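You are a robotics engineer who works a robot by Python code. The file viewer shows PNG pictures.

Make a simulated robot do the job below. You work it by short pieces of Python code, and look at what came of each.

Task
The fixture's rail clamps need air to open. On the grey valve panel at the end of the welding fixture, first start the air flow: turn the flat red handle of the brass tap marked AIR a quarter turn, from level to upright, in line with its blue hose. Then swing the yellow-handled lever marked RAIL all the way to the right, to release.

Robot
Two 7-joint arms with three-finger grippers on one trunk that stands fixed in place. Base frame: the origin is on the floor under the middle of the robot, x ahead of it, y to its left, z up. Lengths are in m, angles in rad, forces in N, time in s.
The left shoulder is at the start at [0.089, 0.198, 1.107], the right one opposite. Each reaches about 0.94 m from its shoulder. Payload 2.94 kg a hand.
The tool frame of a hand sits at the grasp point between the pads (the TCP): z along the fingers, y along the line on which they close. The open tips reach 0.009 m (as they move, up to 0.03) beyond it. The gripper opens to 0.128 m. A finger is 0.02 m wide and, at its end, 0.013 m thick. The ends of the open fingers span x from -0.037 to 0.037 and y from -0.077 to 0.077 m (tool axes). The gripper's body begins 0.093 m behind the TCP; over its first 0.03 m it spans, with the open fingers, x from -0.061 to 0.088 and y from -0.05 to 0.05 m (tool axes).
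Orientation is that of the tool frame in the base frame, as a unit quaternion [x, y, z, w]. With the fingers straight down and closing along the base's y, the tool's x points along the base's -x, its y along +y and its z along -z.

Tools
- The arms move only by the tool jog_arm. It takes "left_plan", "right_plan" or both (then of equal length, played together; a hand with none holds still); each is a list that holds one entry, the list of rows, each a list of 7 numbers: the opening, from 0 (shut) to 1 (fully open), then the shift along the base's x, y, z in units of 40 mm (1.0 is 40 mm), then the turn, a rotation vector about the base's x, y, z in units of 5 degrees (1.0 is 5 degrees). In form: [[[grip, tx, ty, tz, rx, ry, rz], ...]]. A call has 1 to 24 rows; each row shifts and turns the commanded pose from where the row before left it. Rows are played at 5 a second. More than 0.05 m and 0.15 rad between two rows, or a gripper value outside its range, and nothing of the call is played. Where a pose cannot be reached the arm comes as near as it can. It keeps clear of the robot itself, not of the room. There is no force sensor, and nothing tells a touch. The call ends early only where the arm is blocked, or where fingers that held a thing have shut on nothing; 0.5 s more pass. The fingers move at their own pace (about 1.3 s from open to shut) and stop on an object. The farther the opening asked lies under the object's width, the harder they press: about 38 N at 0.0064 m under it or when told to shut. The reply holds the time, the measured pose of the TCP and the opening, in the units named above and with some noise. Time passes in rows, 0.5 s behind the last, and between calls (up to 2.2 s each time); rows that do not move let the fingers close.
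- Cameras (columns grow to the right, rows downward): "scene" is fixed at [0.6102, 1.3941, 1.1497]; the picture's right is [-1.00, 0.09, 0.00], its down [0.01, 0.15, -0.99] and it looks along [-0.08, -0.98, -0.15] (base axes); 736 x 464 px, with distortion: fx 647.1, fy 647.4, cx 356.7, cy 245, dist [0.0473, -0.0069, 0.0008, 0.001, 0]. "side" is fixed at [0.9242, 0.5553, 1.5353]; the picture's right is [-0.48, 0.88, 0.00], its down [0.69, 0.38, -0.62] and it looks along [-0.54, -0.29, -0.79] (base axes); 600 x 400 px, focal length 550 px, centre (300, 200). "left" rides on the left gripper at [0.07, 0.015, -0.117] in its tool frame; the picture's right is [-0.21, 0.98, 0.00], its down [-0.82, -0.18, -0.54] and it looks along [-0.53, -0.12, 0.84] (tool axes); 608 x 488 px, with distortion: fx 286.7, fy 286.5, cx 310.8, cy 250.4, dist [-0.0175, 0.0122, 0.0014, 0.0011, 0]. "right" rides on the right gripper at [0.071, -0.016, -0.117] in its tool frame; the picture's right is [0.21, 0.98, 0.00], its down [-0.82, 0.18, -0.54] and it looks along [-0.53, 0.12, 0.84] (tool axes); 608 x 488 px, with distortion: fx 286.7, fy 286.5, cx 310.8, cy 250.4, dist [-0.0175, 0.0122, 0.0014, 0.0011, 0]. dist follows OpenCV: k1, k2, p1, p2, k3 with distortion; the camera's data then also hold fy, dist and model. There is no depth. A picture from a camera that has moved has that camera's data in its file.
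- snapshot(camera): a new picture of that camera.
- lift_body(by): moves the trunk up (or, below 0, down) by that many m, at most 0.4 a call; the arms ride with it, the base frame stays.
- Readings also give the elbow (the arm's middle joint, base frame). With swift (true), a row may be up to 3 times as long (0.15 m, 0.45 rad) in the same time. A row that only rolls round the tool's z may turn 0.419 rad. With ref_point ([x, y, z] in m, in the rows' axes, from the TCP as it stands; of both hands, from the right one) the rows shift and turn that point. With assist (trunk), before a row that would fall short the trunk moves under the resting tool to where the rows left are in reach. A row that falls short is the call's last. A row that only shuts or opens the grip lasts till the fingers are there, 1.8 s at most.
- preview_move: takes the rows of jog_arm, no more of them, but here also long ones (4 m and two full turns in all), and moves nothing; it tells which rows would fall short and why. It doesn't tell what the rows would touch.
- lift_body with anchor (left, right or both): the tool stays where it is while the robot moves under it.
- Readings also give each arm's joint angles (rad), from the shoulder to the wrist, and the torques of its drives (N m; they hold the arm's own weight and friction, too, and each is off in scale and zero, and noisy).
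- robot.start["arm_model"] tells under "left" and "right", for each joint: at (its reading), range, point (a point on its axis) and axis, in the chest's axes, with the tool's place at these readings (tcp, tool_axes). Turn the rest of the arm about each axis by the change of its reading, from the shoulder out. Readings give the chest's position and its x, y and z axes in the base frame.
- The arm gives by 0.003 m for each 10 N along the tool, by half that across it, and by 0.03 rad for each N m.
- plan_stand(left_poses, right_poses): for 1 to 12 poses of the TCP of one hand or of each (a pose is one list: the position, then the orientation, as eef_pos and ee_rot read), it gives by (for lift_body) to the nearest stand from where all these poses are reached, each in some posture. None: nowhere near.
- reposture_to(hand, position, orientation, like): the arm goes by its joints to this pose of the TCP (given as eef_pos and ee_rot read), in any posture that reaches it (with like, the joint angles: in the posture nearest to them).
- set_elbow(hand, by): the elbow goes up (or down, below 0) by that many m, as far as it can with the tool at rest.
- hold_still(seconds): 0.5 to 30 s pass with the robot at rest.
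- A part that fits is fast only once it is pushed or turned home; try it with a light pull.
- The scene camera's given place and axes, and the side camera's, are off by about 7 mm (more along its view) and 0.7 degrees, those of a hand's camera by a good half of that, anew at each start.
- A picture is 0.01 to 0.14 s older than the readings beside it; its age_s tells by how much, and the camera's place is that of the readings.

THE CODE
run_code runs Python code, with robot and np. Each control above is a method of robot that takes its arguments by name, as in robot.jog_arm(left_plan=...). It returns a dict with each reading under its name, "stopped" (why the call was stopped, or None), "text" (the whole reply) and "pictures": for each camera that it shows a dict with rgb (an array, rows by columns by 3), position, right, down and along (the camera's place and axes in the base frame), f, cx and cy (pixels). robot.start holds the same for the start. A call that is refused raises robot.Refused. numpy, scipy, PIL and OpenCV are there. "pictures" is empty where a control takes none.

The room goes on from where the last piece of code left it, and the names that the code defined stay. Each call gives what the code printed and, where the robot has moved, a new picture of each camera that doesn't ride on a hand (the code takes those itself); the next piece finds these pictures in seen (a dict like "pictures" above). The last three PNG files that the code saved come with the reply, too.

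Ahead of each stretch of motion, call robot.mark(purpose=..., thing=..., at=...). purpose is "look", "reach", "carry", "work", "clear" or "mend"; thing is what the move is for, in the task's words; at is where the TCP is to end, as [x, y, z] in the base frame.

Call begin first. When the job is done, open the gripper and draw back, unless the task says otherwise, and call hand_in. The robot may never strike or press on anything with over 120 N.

Request:
begin()

```text
The code runs in /workdir/runs/start0.
t: 0.0
left_eef_pos: [0.4444, 0.5102, 1.0412]
left_ee_rot: [0.001, 1.0, 0.0, -0.001]
left_opening: 0.1277
left_joint angles: [0.185, 1.635, 0.857, 1.73, 1.684, -2.011, 0.265]
left_joint torques: [8.25, 14.22, 11.99, -0.48, -0.14, 0.09, -0.16]
left_elbow: [0.1415, 0.5578, 1.1327]
right_eef_pos: [0.4818, 0.0801, 1.0919]
right_ee_rot: [-0.001, 1.0, 0.0, -0.001]
right_opening: 0.1281
right_joint angles: [2.227, 0.677, -0.911, 1.761, -1.335, 1.974, -1.491]
right_joint torques: [22.9, 5.18, 12.16, -1.14, 0.03, -0.16, 0.07]
right_elbow: [0.4763, -0.2303, 1.1928]
trunk travel left (down, up): [-0.324, 0.223]
chest position: [0.0688, -0.0004, 1.1186]
chest axes: [[0.835, 0.0002, -0.5502], [-0.0002, 1.0, 0.0], [0.5502, 0.0001, 0.835]]
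at 0 s; pictures: scene, side
```

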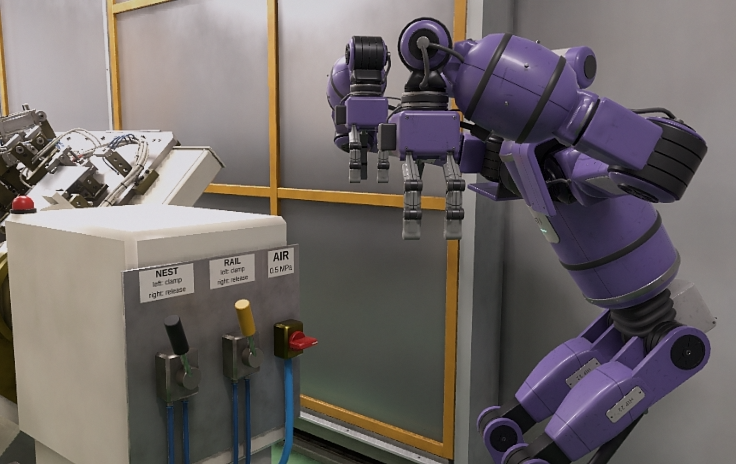

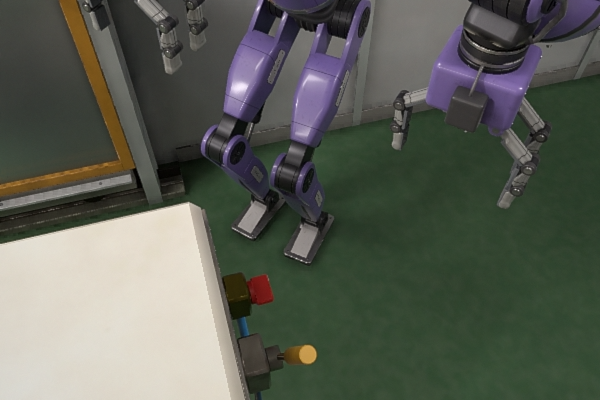

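```python
from PIL import Image
import cv2
print(robot.start.keys())
print(robot.start['arm_model'])
P={}
for c in ['scene','side','left','right']:
    r=robot.snapshot(camera=c)
    P[c]=r['pictures'][c]
    print(c,{k:v for k,v in P[c].items() if k!='rgb'})
def crop(p,box,s,name):
    im=Image.fromarray(p['rgb']).crop(box)
    im=im.resize((im.width*s,im.height*s),Image.BICUBIC); im.save(name)
crop(P['scene'],(110,230,350,464),4,'a.png')
Image.fromarray(np.hstack([P['left']['rgb'],P['right']['rgb']])).save('b.png')
crop(P['side'],(170,190,350,400),5,'c.png')
```

```text
dict_keys(['stopped', 'text', 't', 'left_eef_pos', 'left_ee_rot', 'left_opening', 'left_joint angles', 'left_joint torques', 'left_elbow', 'right_eef_pos', 'right_ee_rot', 'right_opening', 'right_joint angles', 'right_joint torques', 'right_elbow', 'trunk travel left (down, up)', 'chest position', 'chest axes', 'pictures', 'arm_model'])
{'left': {'at': [0.18448, 1.63572, 0.85713, 1.72892, 1.68372, -2.0101, 0.26494], 'range': [[-1.15192, 2.96706], [-0.40143, 2.56563], [-2.56563, 2.56563], [0.03491, 2.51327], [-2.86234, 2.86234], [-2.00713, 2.00713], [-3.00197, 3.00197]], 'point': [[0.02, 0.1256, 0.0], [0.024, 0.1985, 0.0004], [0.0286, 0.3073, 0.0079], [0.0554, 0.5587, 0.0522], [0.1125, 0.5637, 0.1483], [0.2257, 0.5096, 0.3393], [0.256, 0.5096, 0.2934]], 'axis': [[0.0, -0.9553, -0.2955], [0.983, -0.0542, 0.1753], [-0.0427, -0.9967, -0.0687], [0.8599, -0.0017, -0.5104], [-0.4955, 0.2368, -0.8357], [-0.2185, -0.9652, -0.144], [-0.5501, 0.0, 0.8351]], 'slides': [False, False, False, False, False, False, False], 'tcp': [0.3567, 0.5096, 0.1405], 'tool_axes': [[-0.8351, -0.0002, -0.5501], [-0.0002, 1.0, -0.0001], [0.5501, 0.0, -0.8351]]}, 'right': {'at': [2.22617, 0.67771, -0.91089, 1.76034, -1.335, 1.97467, -1.48964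], 'range': [[-1.15192, 2.96706], [-0.40143, 2.56563], [-2.56563, 2.56563], [0.03491, 2.51327], [-2.86234, 2.86234], [-2.00713, 2.00713], [-3.00197, 3.00197]], 'point': [[0.02, -0.1256, 0.0], [0.0371, -0.1883, 0.0332], [0.1176, -0.2085, 0.1041], [0.3009, -0.2276, 0.2829], [0.2927, -0.1294, 0.3361], [0.229, 0.08, 0.4017], [0.2593, 0.08, 0.3558]], 'axis': [[0.0, -0.9553, 0.2955], [0.6094, -0.2343, -0.7574], [0.7369, -0.1849, 0.6502], [-0.6607, -0.4, 0.6352], [-0.2788, 0.9165, 0.287], [-0.832, -0.0813, -0.5488], [0.5506, 0.0001, -0.8348]], 'slides': [False, False, False, False, False, False, False], 'tcp': [0.36, 0.08, 0.203], 'tool_axes': [[-0.8348, -0.0002, -0.5506], [-0.0002, 1.0, -0.0001], [0.5506, 0.0001, -0.8348]]}}
scene {'position': array([0.6102, 1.3941, 1.1497]), 'right': array([-0.9964,  0.0853,  0.    ]), 'down': array([ 0.0132,  0.1538, -0.988 ]), 'along': array([-0.0843, -0.9844, -0.1543]), 'f': 647.1, 'cx': 356.7, 'cy': 245.0, 'fy': 647.4, 'dist': array([ 0.0473, -0.0069,  0.0008,  0.001 ,  0.    ]), 'model': 'radial', 'age_s': 0.057}
side {'position': array([0.9242, 0.5553, 1.5353]), 'right': array([-0.4763,  0.8793,  0.    ]), 'down': array([ 0.6929,  0.3754, -0.6157]), 'along': array([-0.5413, -0.2933, -0.788 ]), 'f': 549.5, 'cx': 300.0, 'cy': 200.0, 'age_s': 0.108}
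left {'position': array([0.374 , 0.5242, 1.1587]), 'right': array([ 2.136e-01,  9.769e-01, -4.000e-04]), 'down': array([ 0.8218, -0.1795,  0.5408]), 'along': array([ 0.5282, -0.1158, -0.8412]), 'f': 286.7, 'cx': 310.8, 'cy': 250.4, 'fy': 286.5, 'dist': array([-0.0175,  0.0122,  0.0014,  0.0011,  0.    ]), 'model': 'radial', 'age_s': 0.021}
right {'position': array([0.4118, 0.0643, 1.2076]), 'right': array([-2.160e-01,  9.764e-01, -3.000e-04]), 'down': array([0.821 , 0.1818, 0.5412]), 'along': array([ 0.5286,  0.1166, -0.8408]), 'f': 286.7, 'cx': 310.8, 'cy': 250.4, 'fy': 286.5, 'dist': array([-0.0175,  0.0122,  0.0014,  0.0011,  0.    ]), 'model': 'radial', 'age_s': 0.043}
at 0 s; pictures: a.png, b.png, c.png
```

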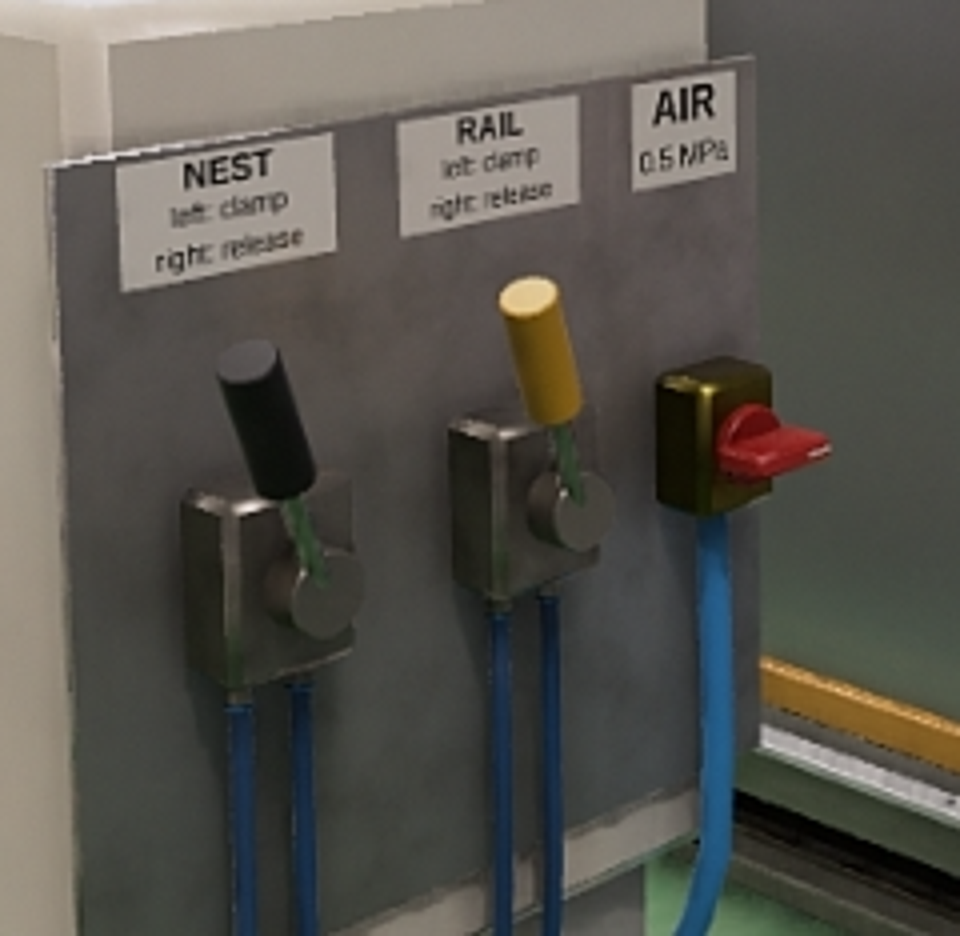

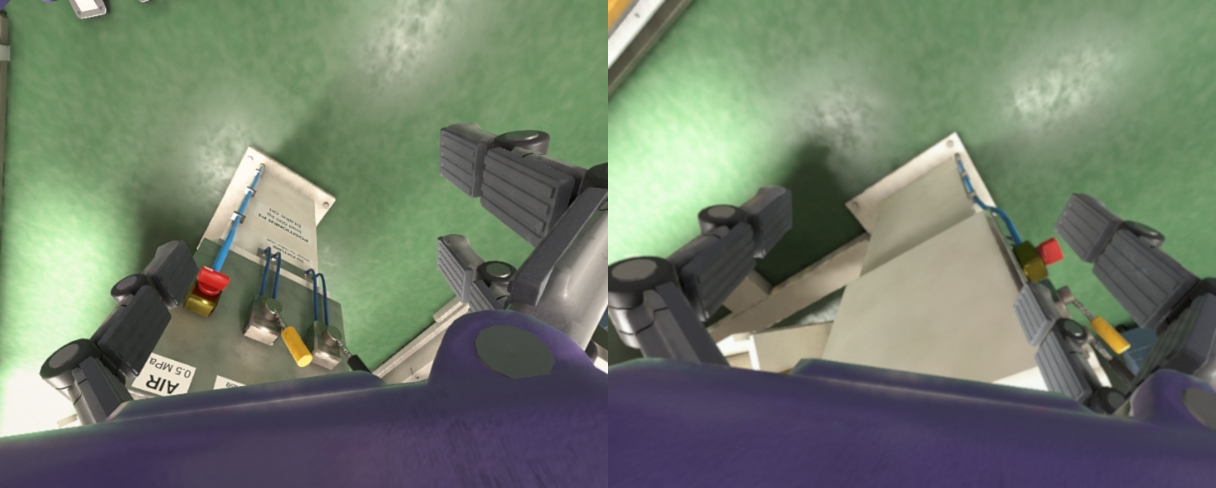

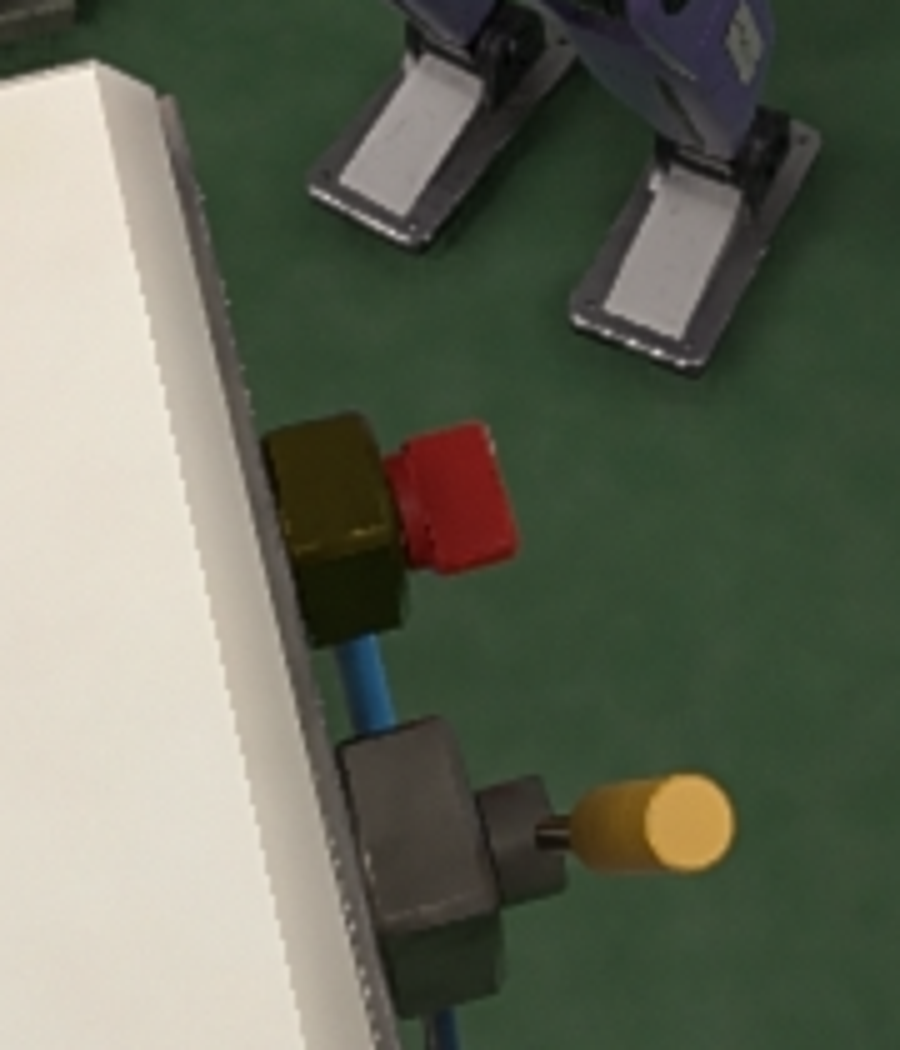

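```python
def avg(c,n=6):
    ps=[robot.snapshot(camera=c)['pictures'][c] for _ in range(n)]
    p=dict(ps[-1]); p['rgb']=np.mean([q['rgb'].astype(float) for q in ps],0).round().astype(np.uint8)
    for k in ['position','right','down','along']: p[k]=np.mean([q[k] for q in ps],0)
    return p
P={c:avg(c) for c in P}
def crop(p,box,s,name,g=1.0):
    a=(255*(p['rgb']/255.)**g).astype(np.uint8)
    im=Image.fromarray(a).crop(box)
    im=im.resize((im.width*s,im.height*s),Image.BICUBIC); im.save(name)
crop(P['scene'],(210,280,330,390),8,'a.png',0.7)
crop(P['left'],(170,240,380,400),5,'b.png',0.8)
crop(P['right'],(390,210,540,370),6,'c.png',0.8)
```

```text
at 0 s; pictures: a.png, b.png, c.png
```

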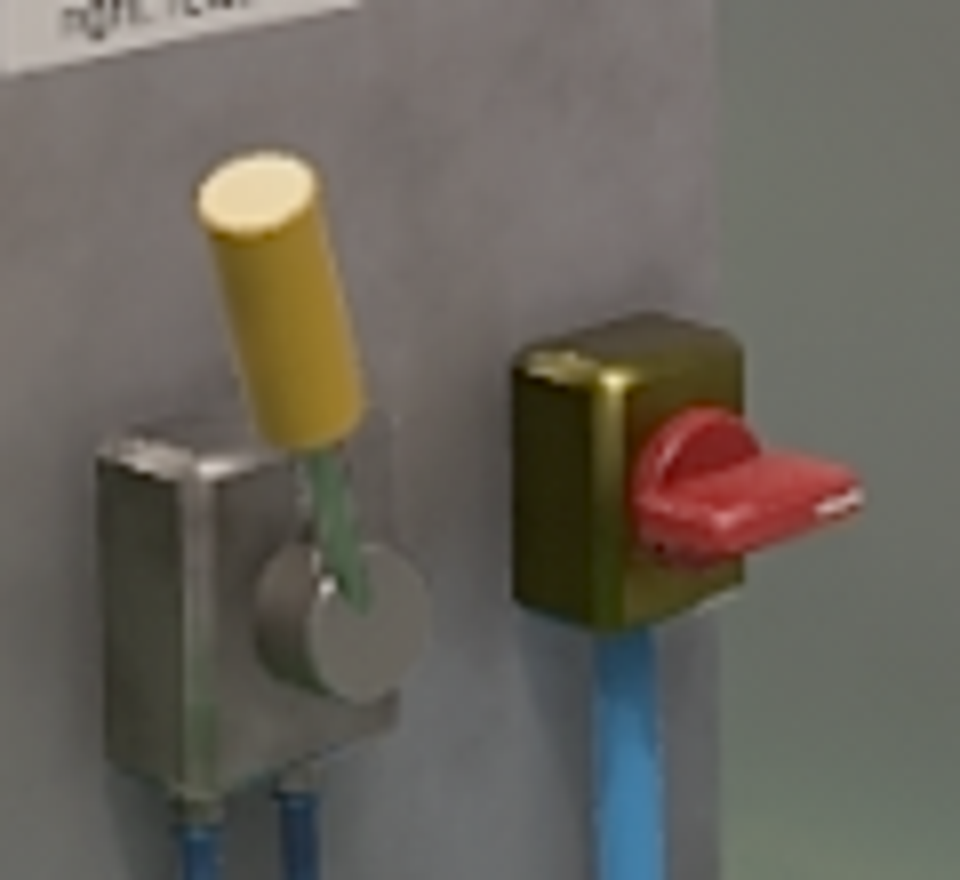

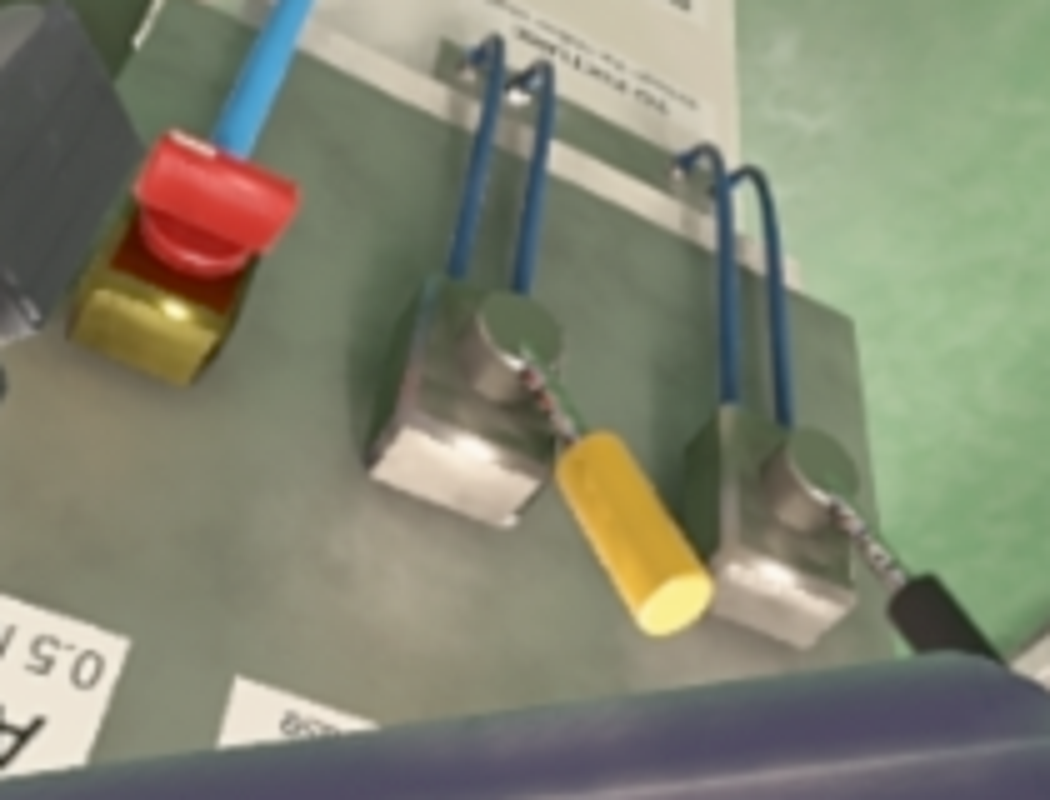

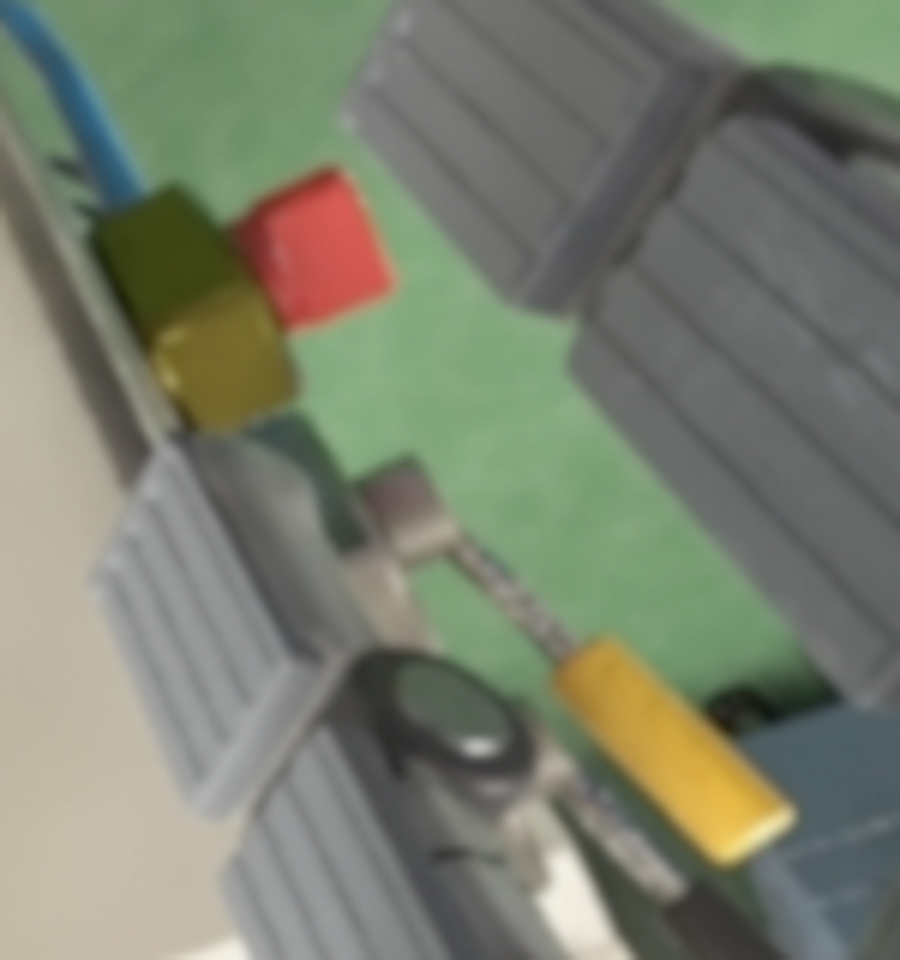

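```python
np.set_printoptions(precision=4,suppress=True)
def KD(p):
    return np.array([[p['f'],0,p['cx']],[0,p.get('fy',p['f']),p['cy']],[0,0,1]]), np.array(p.get('dist',np.zeros(5)),float)
def RM(p): return np.array([p['right'],p['down'],p['along']])
def ray(p,uv):
    K,D=KD(p)
    n=cv2.undistortPoints(np.array([[uv]],float),K,D)[0,0]
    d=RM(p).T@np.array([n[0],n[1],1]); return np.array(p['position']),d/np.linalg.norm(d)
def proj(p,X):
    K,D=KD(p); X=np.atleast_2d(X)
    Xc=(X-p['position'])@RM(p).T
    return cv2.projectPoints(Xc,np.zeros(3),np.zeros(3),K,D)[0][:,0]
def tri(obs):
    A=np.zeros((3,3));b=np.zeros(3)
    rs=[ray(p,uv) for p,uv in obs]
    for o,d in rs:
        M=np.eye(3)-np.outer(d,d);A+=M;b+=M@o
    X=np.linalg.solve(A,b)
    return X,[np.linalg.norm(np.cross(X-o,d)).round(4) for o,d in rs]
def cp(box,s): return lambda x,y:(box[0]+x/s-.5,box[1]+y/s-.5)
sc=cp((210,280),8); le=cp((170,240),5); ri=cp((390,210),6); si=cp((170,190),5); sc4=cp((110,230),4)
S,D_,L,Rr=P['scene'],P['side'],P['left'],P['right']
F={
'ytop':[(S,sc(258,192)),(D_,si(690,822)),(L,le(675,603)),(Rr,ri(760,838))],
'ybot':[(S,sc(312,420)),(L,le(583,453)),(Rr,ri(580,662))],
'hubface':[(S,sc(368,622)),(L,le(521,330)),(D_,si(553,830)),(Rr,ri(435,495))],
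'red_out_left':[(S,sc(728,528)),(D_,si(515,548)),(L,le(298,190)),(Rr,ri(395,283))],
'red_out_right':[(S,sc(860,487)),(D_,si(487,425)),(L,le(170,135)),(Rr,ri(338,170))],
'btop':[(S,sc4(248,360))],
'nesthub':[(S,sc4(328,594)),(L,le(822,466))],
'air_bl':[(S,sc4(633,192)),(L,le(130,638))],
'rail_br':[(S,sc4(580,203)),(L,le(237,677))],
}
for k,o in F.items():
    if len(o)>1: print(k,*tri(o))
```

```text
ytop [0.6978 0.4455 0.9181] [np.float64(0.0035), np.float64(0.0034), np.float64(0.0034), np.float64(0.0051)]
ybot [0.6919 0.4212 0.8669] [np.float64(0.0028), np.float64(0.0055), np.float64(0.0056)]
hubface [0.6821 0.3959 0.8181] [np.float64(0.0043), np.float64(0.0028), np.float64(0.0042), np.float64(0.0038)]
red_out_left [0.6129 0.3457 0.8195] [np.float64(0.0032), np.float64(0.0048), np.float64(0.004), np.float64(0.005)]
red_out_right [0.5839 0.3166 0.8192] [np.float64(0.0041), np.float64(0.0048), np.float64(0.0026), np.float64(0.0036)]
nesthub [0.7701 0.4791 0.8136] [np.float64(0.002), np.float64(0.002)]
air_bl [0.6687 0.303  0.9243] [np.float64(0.0005), np.float64(0.0005)]
rail_br [0.6897 0.3248 0.9247] [np.float64(0.0002), np.float64(0.0002)]
at 0 s; pictures: none, as the robot has not moved
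```

```python
crop(P['left'],(400,90,608,340),4,'a.png',0.7)
crop(P['side'],(370,20,570,220),5,'b.png',0.7)
crop(P['scene'],(320,80,490,250),6,'c.png',0.7)
```

```text
at 0 s; pictures: a.png, b.png, c.png
```

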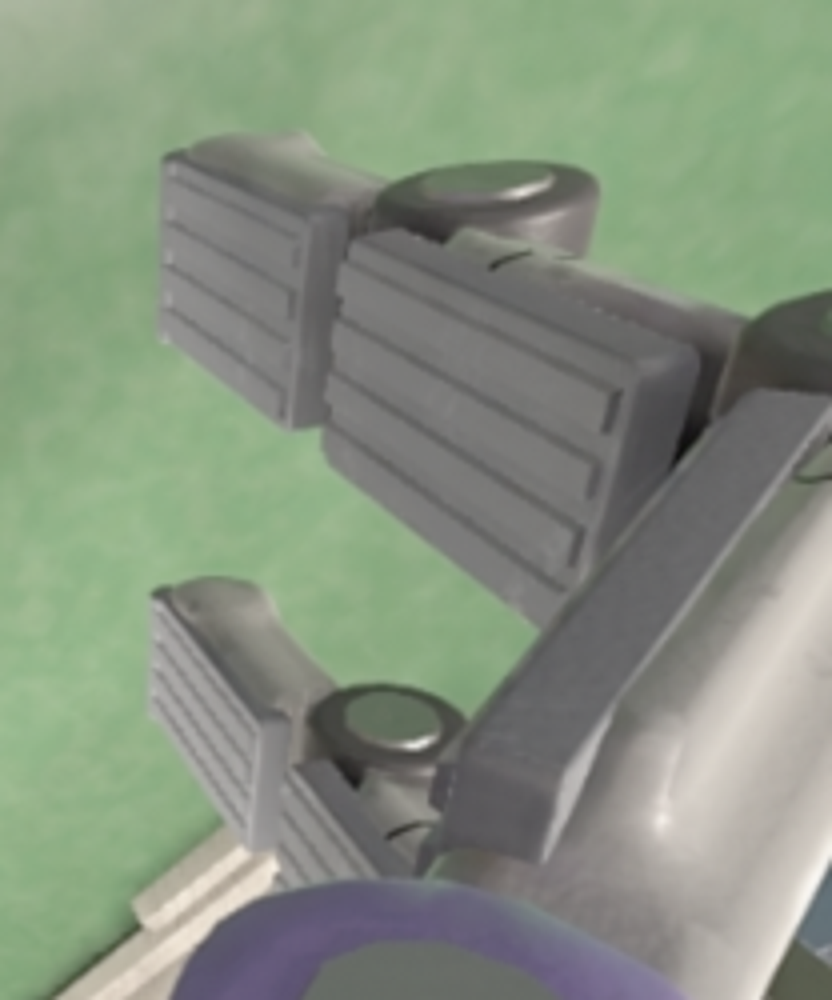

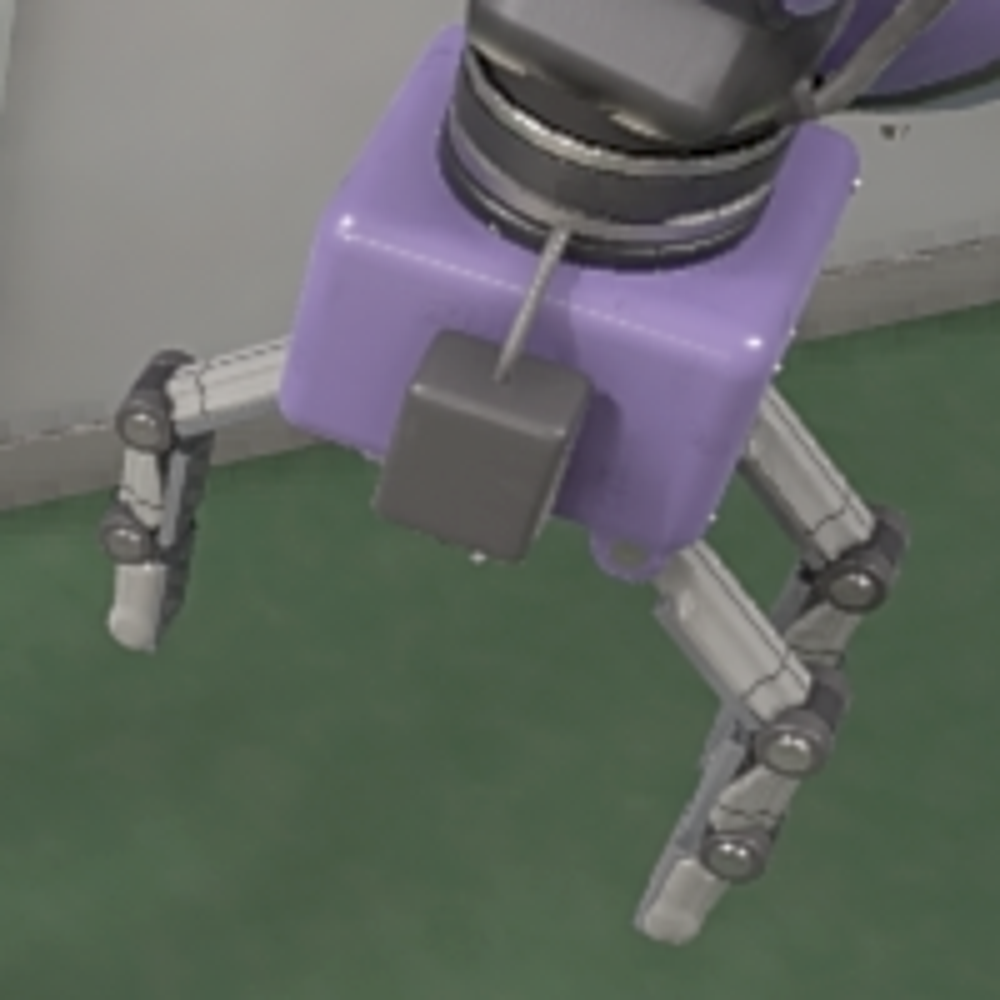

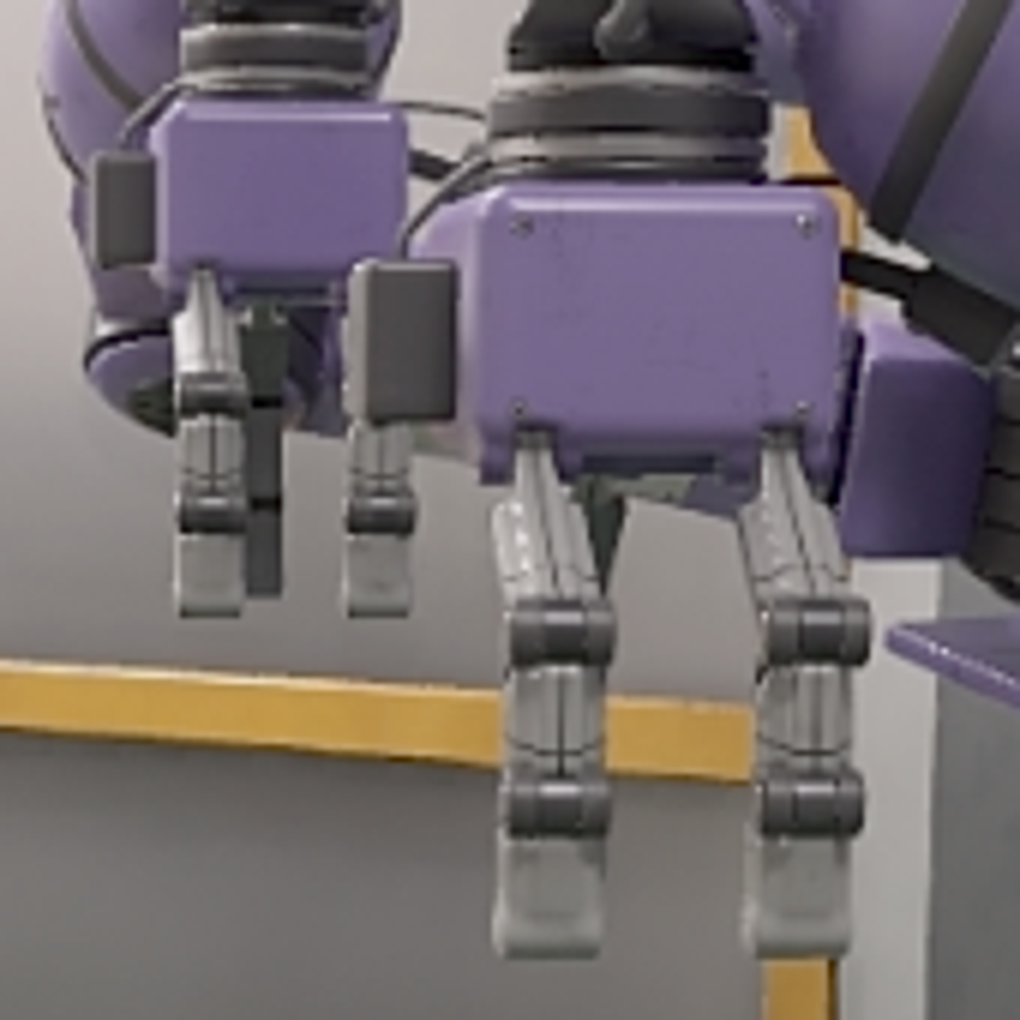

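```python
from scipy.spatial.transform import Rotation as Rot
from scipy.optimize import least_squares
st=robot.start
def onplane(p,uv,n,d):
    o,r=ray(p,uv); n=np.array(n,float); return o+r*(d-o@n)/(r@n)
# panel's direction from horizontal edges
for p,a,b in [(S,sc4(50,165),sc4(752,57)),(D_,si(97,63),si(322,1048)),(D_,si(157,92),si(398,1048))]:
    A=onplane(p,a,[0,0,1],.97);B=onplane(p,b,[0,0,1],.97);d=B-A
    print(A,B,np.degrees(np.arctan(d[1]/d[0])))
RL=Rot.from_quat(st['left_ee_rot']).as_matrix(); pL=np.array(st['left_eef_pos'])
RR=Rot.from_quat(st['right_ee_rot']).as_matrix(); pR=np.array(st['right_eef_pos'])
l4=cp((400,90),4); s6=cp((320,80),6); d5=cp((370,20),5)
for t,uv in [((.037,.064,.009),l4(163,153)),((.017,.064,.009),l4(160,340)),((-.017,.064,.009),l4(152,592)),((-.037,.064,.009),l4(150,715))]:
    print(proj(L,pL+RL@np.array(t)),uv, RL.T@(onplane(L,uv,RL[:,1],pL@RL[:,1]+.064)-pL))
for (pp,RRm,t,uv) in [(pL,RL,(-.027,.07,.009),s6(548,957)),(pL,RL,(.027,.07,.009),s6(798,956)),(pR,RR,(-.027,.07,.009),s6(209,616)),(pR,RR,(.027,.07,.009),s6(378,616))]:
    print(proj(S,pp+RRm@np.array(t)),uv)
for t,uv in [((-.027,.0705,.009),d5(665,930)),((0,-.0705,.009),d5(150,625))]:
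    print(proj(D_,pL+RL@np.array(t)),uv)
```

```text
[0.8666 0.4559 0.97  ] [0.6182 0.2237 0.97  ] 43.072291687654875
[0.6078 0.2194 0.97  ] [0.794  0.4082 0.97  ] 45.4109075472095
[0.6082 0.2386 0.97  ] [0.7866 0.4218 0.97  ] 45.77170231963034
[[446.2951 130.4834]] (440.25, 127.75) [0.037  0.064  0.0156]
[[444.6904 176.5283]] (439.5, 174.5) [0.0159 0.064  0.0151]
[[442.4326 239.8147]] (437.5, 237.5) [-0.0196  0.064   0.0157]
[[441.3021 270.3465]] (437.0, 268.25) [-0.0402  0.064   0.0152]
[[410.259  236.5296]] (410.8333333333333, 239.0)
[[451.7612 235.9523]] (452.5, 238.83333333333334)
[[354.1475 179.0644]] (354.3333333333333, 182.16666666666669)
[[382.0635 178.866 ]] (382.5, 182.16666666666669)
[[506.1618 204.8936]] (502.5, 205.5)
[[401.0841 147.2904]] (399.5, 144.5)
at 0 s; pictures: none, as the robot has not moved
```

```python
crop(P['left'],(100,220,240,360),7,'a.png',0.6)
crop(P['right'],(390,180,530,350),6,'b.png',0.7)
crop(P['right'],(80,170,220,300),7,'c.png',0.7)
```

```text
at 0 s; pictures: a.png, b.png, c.png
```

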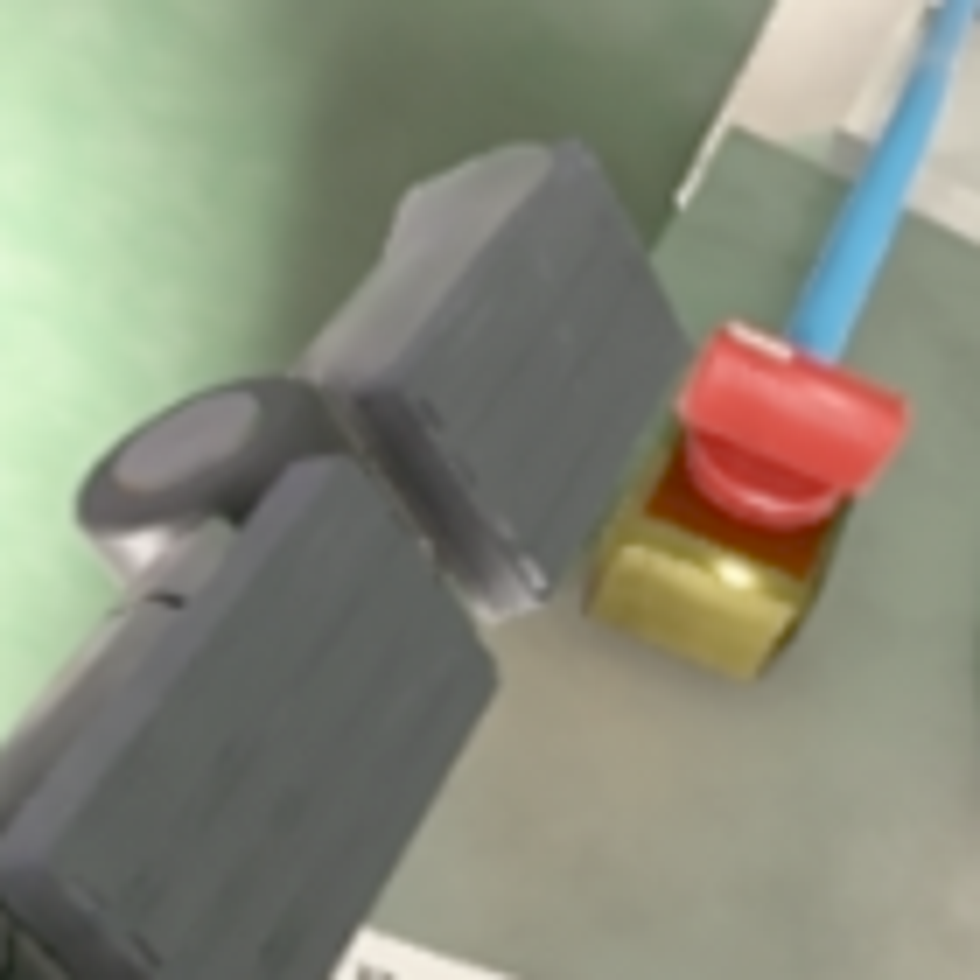

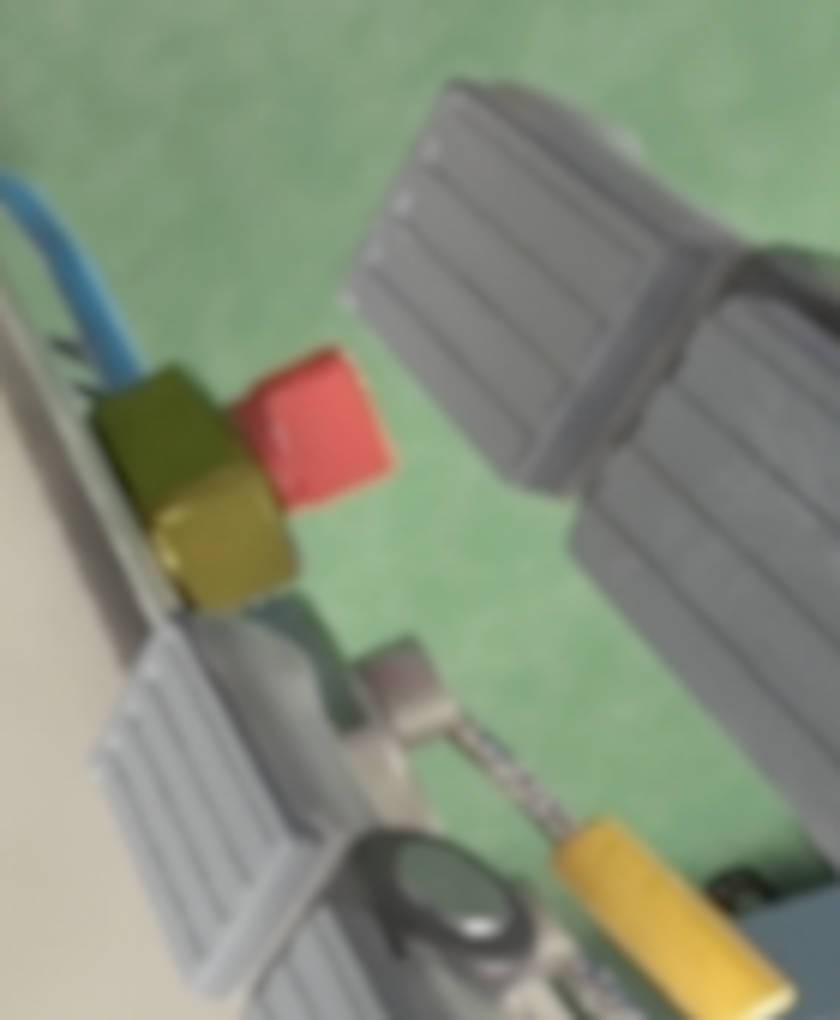

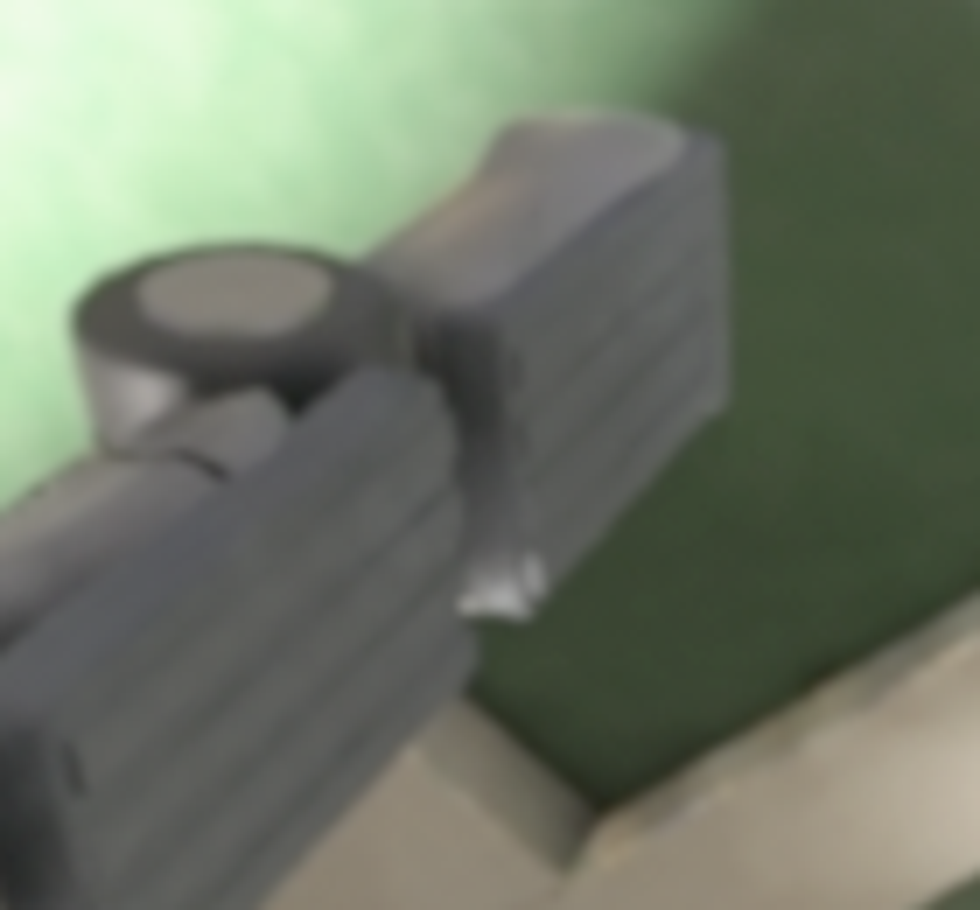

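```python
l7=cp((100,220),7); r6=cp((390,180),6); r7=cp((80,170),7)
for c in P: P[c]['name']=c
def T(p,R,t): return p+R@np.array(t)
KN=[(L,T(pL,RL,t),uv) for t,uv in [((.037,.064,.009),l4(163,153)),((.017,.064,.009),l4(160,340)),((-.017,.064,.009),l4(152,592)),((-.037,.064,.009),l4(150,715)),((.01,-.064,.009),l7(578,140)),((-.01,-.064,.009),l7(697,355))]]
KN+=[(Rr,T(pR,RR,t),uv) for t,uv in [((.037,.064,.009),r6(450,80)),((.017,.064,.009),r6(340,300)),((-.017,.064,.009),r6(168,622)),((-.037,.064,.009),r6(90,765)),((.01,-.064,.009),r7(722,135)),((-.01,-.064,.009),r7(730,405))]]
KN+=[(S,T(pp,RRm,t),uv) for (pp,RRm,t,uv) in [(pL,RL,(-.027,.07,.009),s6(548,957)),(pL,RL,(.027,.07,.009),s6(798,956)),(pR,RR,(-.027,.07,.009),s6(209,616)),(pR,RR,(.027,.07,.009),s6(378,616))]]
KN+=[(D_,T(pL,RL,t),uv) for t,uv in [((-.037,.0705,.009),d5(665,935)),((-.01,-.0705,.009),d5(135,645))]]
cams=['scene','side','left','right']
def corr(p,x):
    q=dict(p); M=RM(p); u,_,vt=np.linalg.svd(M); M=u@vt
    q['position']=p['position']+M.T@x[:3]
    M2=Rot.from_rotvec(x[3:]).as_matrix()@M
    q['right'],q['down'],q['along']=M2
    return q
def BA(F,KN):
    keys=[k for k in F if len(F[k])>1]
    x0=np.concatenate([np.zeros(24)]+[tri(F[k])[0] for k in keys])
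    def res(x):
        C={c:x[6*i:6*i+6] for i,c in enumerate(cams)}; r=[]
        for c in cams:
            s=1 if c in('scene','side') else .55
            r+=list(C[c][:3]/(np.array([.004,.004,.007])*s))+list(C[c][3:]/(.008*s))
        for p,X,uv in KN: r+=list((proj(corr(p,C[p['name']]),X)[0]-uv)/1.2)
        for i,k in enumerate(keys):
            for p,uv in F[k]: r+=list((proj(corr(p,C[p['name']]),x[24+3*i:27+3*i])[0]-uv)/.8)
        return np.array(r)
    o=least_squares(res,x0,loss='soft_l1',x_scale=.01)
    C={c:o.x[6*i:6*i+6] for i,c in enumerate(cams)}
    X={k:o.x[24+3*i:27+3*i] for i,k in enumerate(keys)}
    return C,X,o.fun
C,X,fun=BA(F,KN)
print(C);print(X);print(fun.round(1))
```

```text
{'scene': array([-0.0007,  0.0002,  0.0002, -0.004 , -0.0004,  0.0044]), 'side': array([ 0.0017,  0.0015,  0.0021,  0.0054, -0.0012,  0.0011]), 'left': array([ 0.0027, -0.0008,  0.0003,  0.012 , -0.0001, -0.0006]), 'right': array([ 0.0001,  0.0017, -0.0006, -0.0055,  0.0053,  0.0021])}
{'ytop': array([0.6997, 0.4471, 0.9187]), 'ybot': array([0.6927, 0.4209, 0.8683]), 'hubface': array([0.6839, 0.3973, 0.8191]), 'red_out_left': array([0.6148, 0.3472, 0.8201]), 'red_out_right': array([0.5857, 0.3182, 0.8199]), 'nesthub': array([0.77  , 0.4815, 0.8189]), 'air_bl': array([0.6686, 0.3071, 0.9292]), 'rail_br': array([0.6896, 0.3286, 0.9296])}
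[-0.2  0.1  0.  -0.5 -0.1  0.6  0.4  0.4  0.3  0.7 -0.1  0.1  1.2 -0.3
  0.1  2.7 -0.  -0.1  0.1  0.8 -0.2 -1.2  1.2  0.5  0.3  0.1 -0.1 -0.2
 -0.   0.2 -0.4 -0.   0.4 -0.3 -0.1 -0.7  0.9 -0.3 -0.4  0.2  0.3 -1.1
 -0.3  0.4 -0.   1.1 -0.3  0.  -0.3  0.2 -0.4 -0.   0.1 -0.5 -0.1 -0.5
 -0.2  0.4 -0.  -0.2  0.1  0.1  0.5 -0.2  0.2  0.6 -0.8 -0.2  0.2 -0.6
  1.2  0.5 -0.6 -1.3  0.8  0.2 -0.1 -0.3 -0.4  0.3  0.2  1.  -0.5  0.8
  1.1 -0.5 -0.4  1.1 -0.2 -0.3  0.1  0.4 -0.8  0.4 -0.6 -0.   1.4  0.1
  0.   0.  -0.   0.  -0.  -0.   0.  -0.  -0.2 -0.4  0.  -0.3]
at 0 s; pictures: none, as the robot has not moved
```

```python
up=np.array([0,0,1.]); a=np.radians(45)
lf=np.array([np.cos(a),np.sin(a),0]); rt=-lf; fw=np.array([np.sin(a),-np.cos(a),0])
tap=(X['red_out_left']+X['red_out_right'])/2
R0=Rot.from_matrix(np.array([rt,-up,fw]).T)
def ccw(deg): return Rot.from_rotvec(-fw*np.radians(deg))
for k in X: print(k,np.array([rt,up,-fw])@(X[k]-tap))
def rows_from(p,R,poses):
    rows=[]
    for g,q,Q in poses:
        rows.append([float(g)]+list((q-p)/.04)+list((Q*R.inv()).as_rotvec()/np.radians(5))); p,R=q,Q
    return [[float(v) for v in r] for r in rows]
def ease(n,k=.25):
    t=(np.arange(n)+.5)/n; v=np.minimum(1,np.minimum(t,1-t)/k); v=np.sin(v*np.pi/2); return np.cumsum(v)/v.sum()
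def bez(pts,t):
    pts=[np.array(p) for p in pts]
    while len(pts)>1: pts=[a*(1-t)+b*t for a,b in zip(pts[:-1],pts[1:])]
    return pts[0]
def slerp(A,B,t): return Rot.from_rotvec((B*A.inv()).as_rotvec()*t)*A
p0=pL.copy(); Q0=Rot.from_quat(st['left_ee_rot'])
pre=tap-fw*.065
poses=[(1-.65*min(1,t*1.2),bez([p0,pre-fw*.12,pre],t),slerp(Q0,R0,min(1,t*1.05))) for t in ease(20)]
rows=rows_from(p0,Q0,poses)
print(max(np.linalg.norm(r[1:4])*.04 for r in rows),max(np.linalg.norm(r[4:])*np.radians(5) for r in rows))
print(robot.preview_move(left_plan=[rows])['text'])
hub=X['hubface']; ym=(X['ytop']+X['ybot'])/2
ext=poses[3::4]+[(.35,tap-fw*.01,R0),(.1,tap-fw*.01,ccw(45)*R0),(.1,tap-fw*.01,ccw(90)*R0),(.4,tap-fw*.07,ccw(90)*R0),(.4,ym-fw*.07,ccw(115)*R0),(.4,ym-fw*.012,ccw(115)*R0)]+[(.2,hub+ccw(-d).apply(ym-fw*.012-hub),ccw(115-d)*R0) for d in (20,40,60)]
print(robot.preview_move(left_plan=[rows_from(p0,Q0,ext)])['text'])
```

```text
ytop [-0.1512  0.0987  0.0106]
ybot [-0.1277  0.0482 -0.003 ]
hubface [-0.1048 -0.001  -0.0135]
red_out_left [-0.0205  0.0001  0.    ]
red_out_right [ 0.0205 -0.0001 -0.    ]
nesthub [-0.2252 -0.0011 -0.0148]
air_bl [-0.0302  0.1091 -0.0664]
rail_br [-0.0602  0.1096 -0.0661]
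0.023535133967666155 0.11012156168019739
every row is in reach
every row is in reach
at 0 s; pictures: scene, side
```

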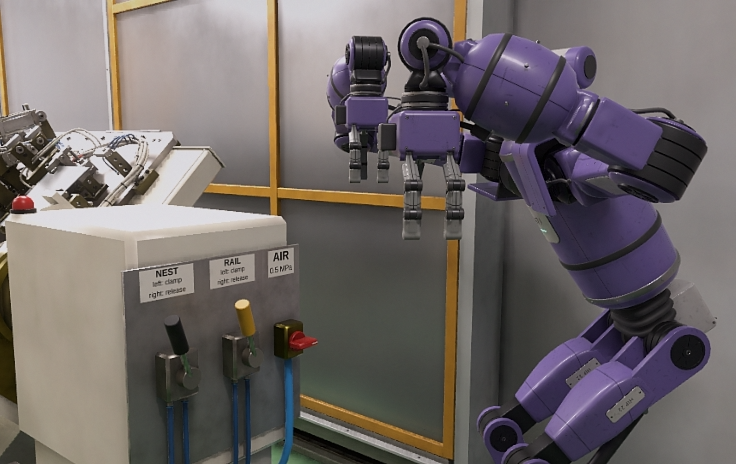

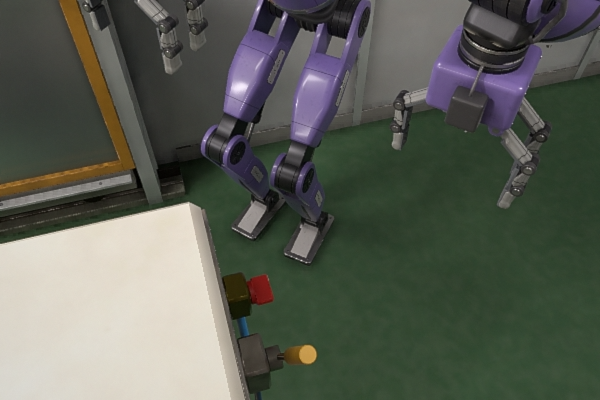

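```python
cur=[p0,Q0]
def go(poses,**kw):
    rows=rows_from(cur[0],cur[1],poses)
    r=robot.jog_arm(left_plan=[rows],**kw)
    cur[0],cur[1]=poses[-1][1],poses[-1][2]
    rep(r); return r
def rep(r):
    print('stopped',r['stopped'],'t',r['t'])
    B=np.array([rt,up,-fw])
    print('pos',r['left_eef_pos'],'err(right,up,out) mm',1000*B@(np.array(r['left_eef_pos'])-cur[0]),'rot err deg',np.degrees(B@(Rot.from_quat(r['left_ee_rot'])*cur[1].inv()).as_rotvec()))
    print('open',r['left_opening'],'q',r['left_joint angles'],'tau',r['left_joint torques'])
poses=[(1-.7*min(1,t*1.2),bez([p0,pre-fw*.12,pre],t),slerp(Q0,R0,min(1,t*1.05))) for t in ease(18)]
robot.mark(purpose='reach',thing='red handle of the AIR tap',at=[float(v) for v in tap-fw*.011])
r=go(poses); print(r['text'])
def pic(c,n=4):
    p=avg(c,n); p['name']=c; return p
L1=pic('left'); S1=pic('scene'); D1=pic('side')
crop(L1,(0,0,608,488),2,'a.png',.8)
crop(S1,(250,280,410,400),6,'b.png',.7)
crop(D1,(200,210,380,350),6,'c.png',.7)
```

```text
stopped None t 4.0
pos [0.5531, 0.378, 0.8192] err(right,up,out) mm [ 1.3255 -0.8232  0.3729] rot err deg [-0.0128 -0.1031 -0.1807]
open 0.0383 q [0.368, 0.616, 0.564, 1.58, 2.131, -1.143, 0.108] tau [7.47, 11.98, 7.77, 10.87, 2.18, 0.33, 0.01]
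t: 4.0
left_eef_pos: [0.5531, 0.378, 0.8192]
left_ee_rot: [-0.269, 0.654, -0.653, 0.271]
left_opening: 0.0383
left_joint angles: [0.368, 0.616, 0.564, 1.58, 2.131, -1.143, 0.108]
left_joint torques: [7.47, 11.98, 7.77, 10.87, 2.18, 0.33, 0.01]
left_elbow: [0.074, 0.4131, 0.8107]
right_eef_pos: [0.4817, 0.0801, 1.092]
right_ee_rot: [-0.001, 1.0, 0.0, -0.001]
right_opening: 0.1281
right_joint angles: [2.227, 0.679, -0.915, 1.761, -1.335, 1.972, -1.491]
right_joint torques: [22.77, 5.69, 12.02, -1.26, 0.0, -0.18, 0.04]
right_elbow: [0.4782, -0.232, 1.1904]
left joints allow a turn about the tool's z of: [3.142, -3.316]
trunk travel left (down, up): [-0.324, 0.223]
chest position: [0.069, -0.0, 1.1213]
chest axes: [[0.8354, 0.0, -0.5497], [0.0, 1.0, 0.0], [0.5497, 0.0, 0.8354]]
at 4 s; pictures: scene, side, a.png, b.png, c.png
```

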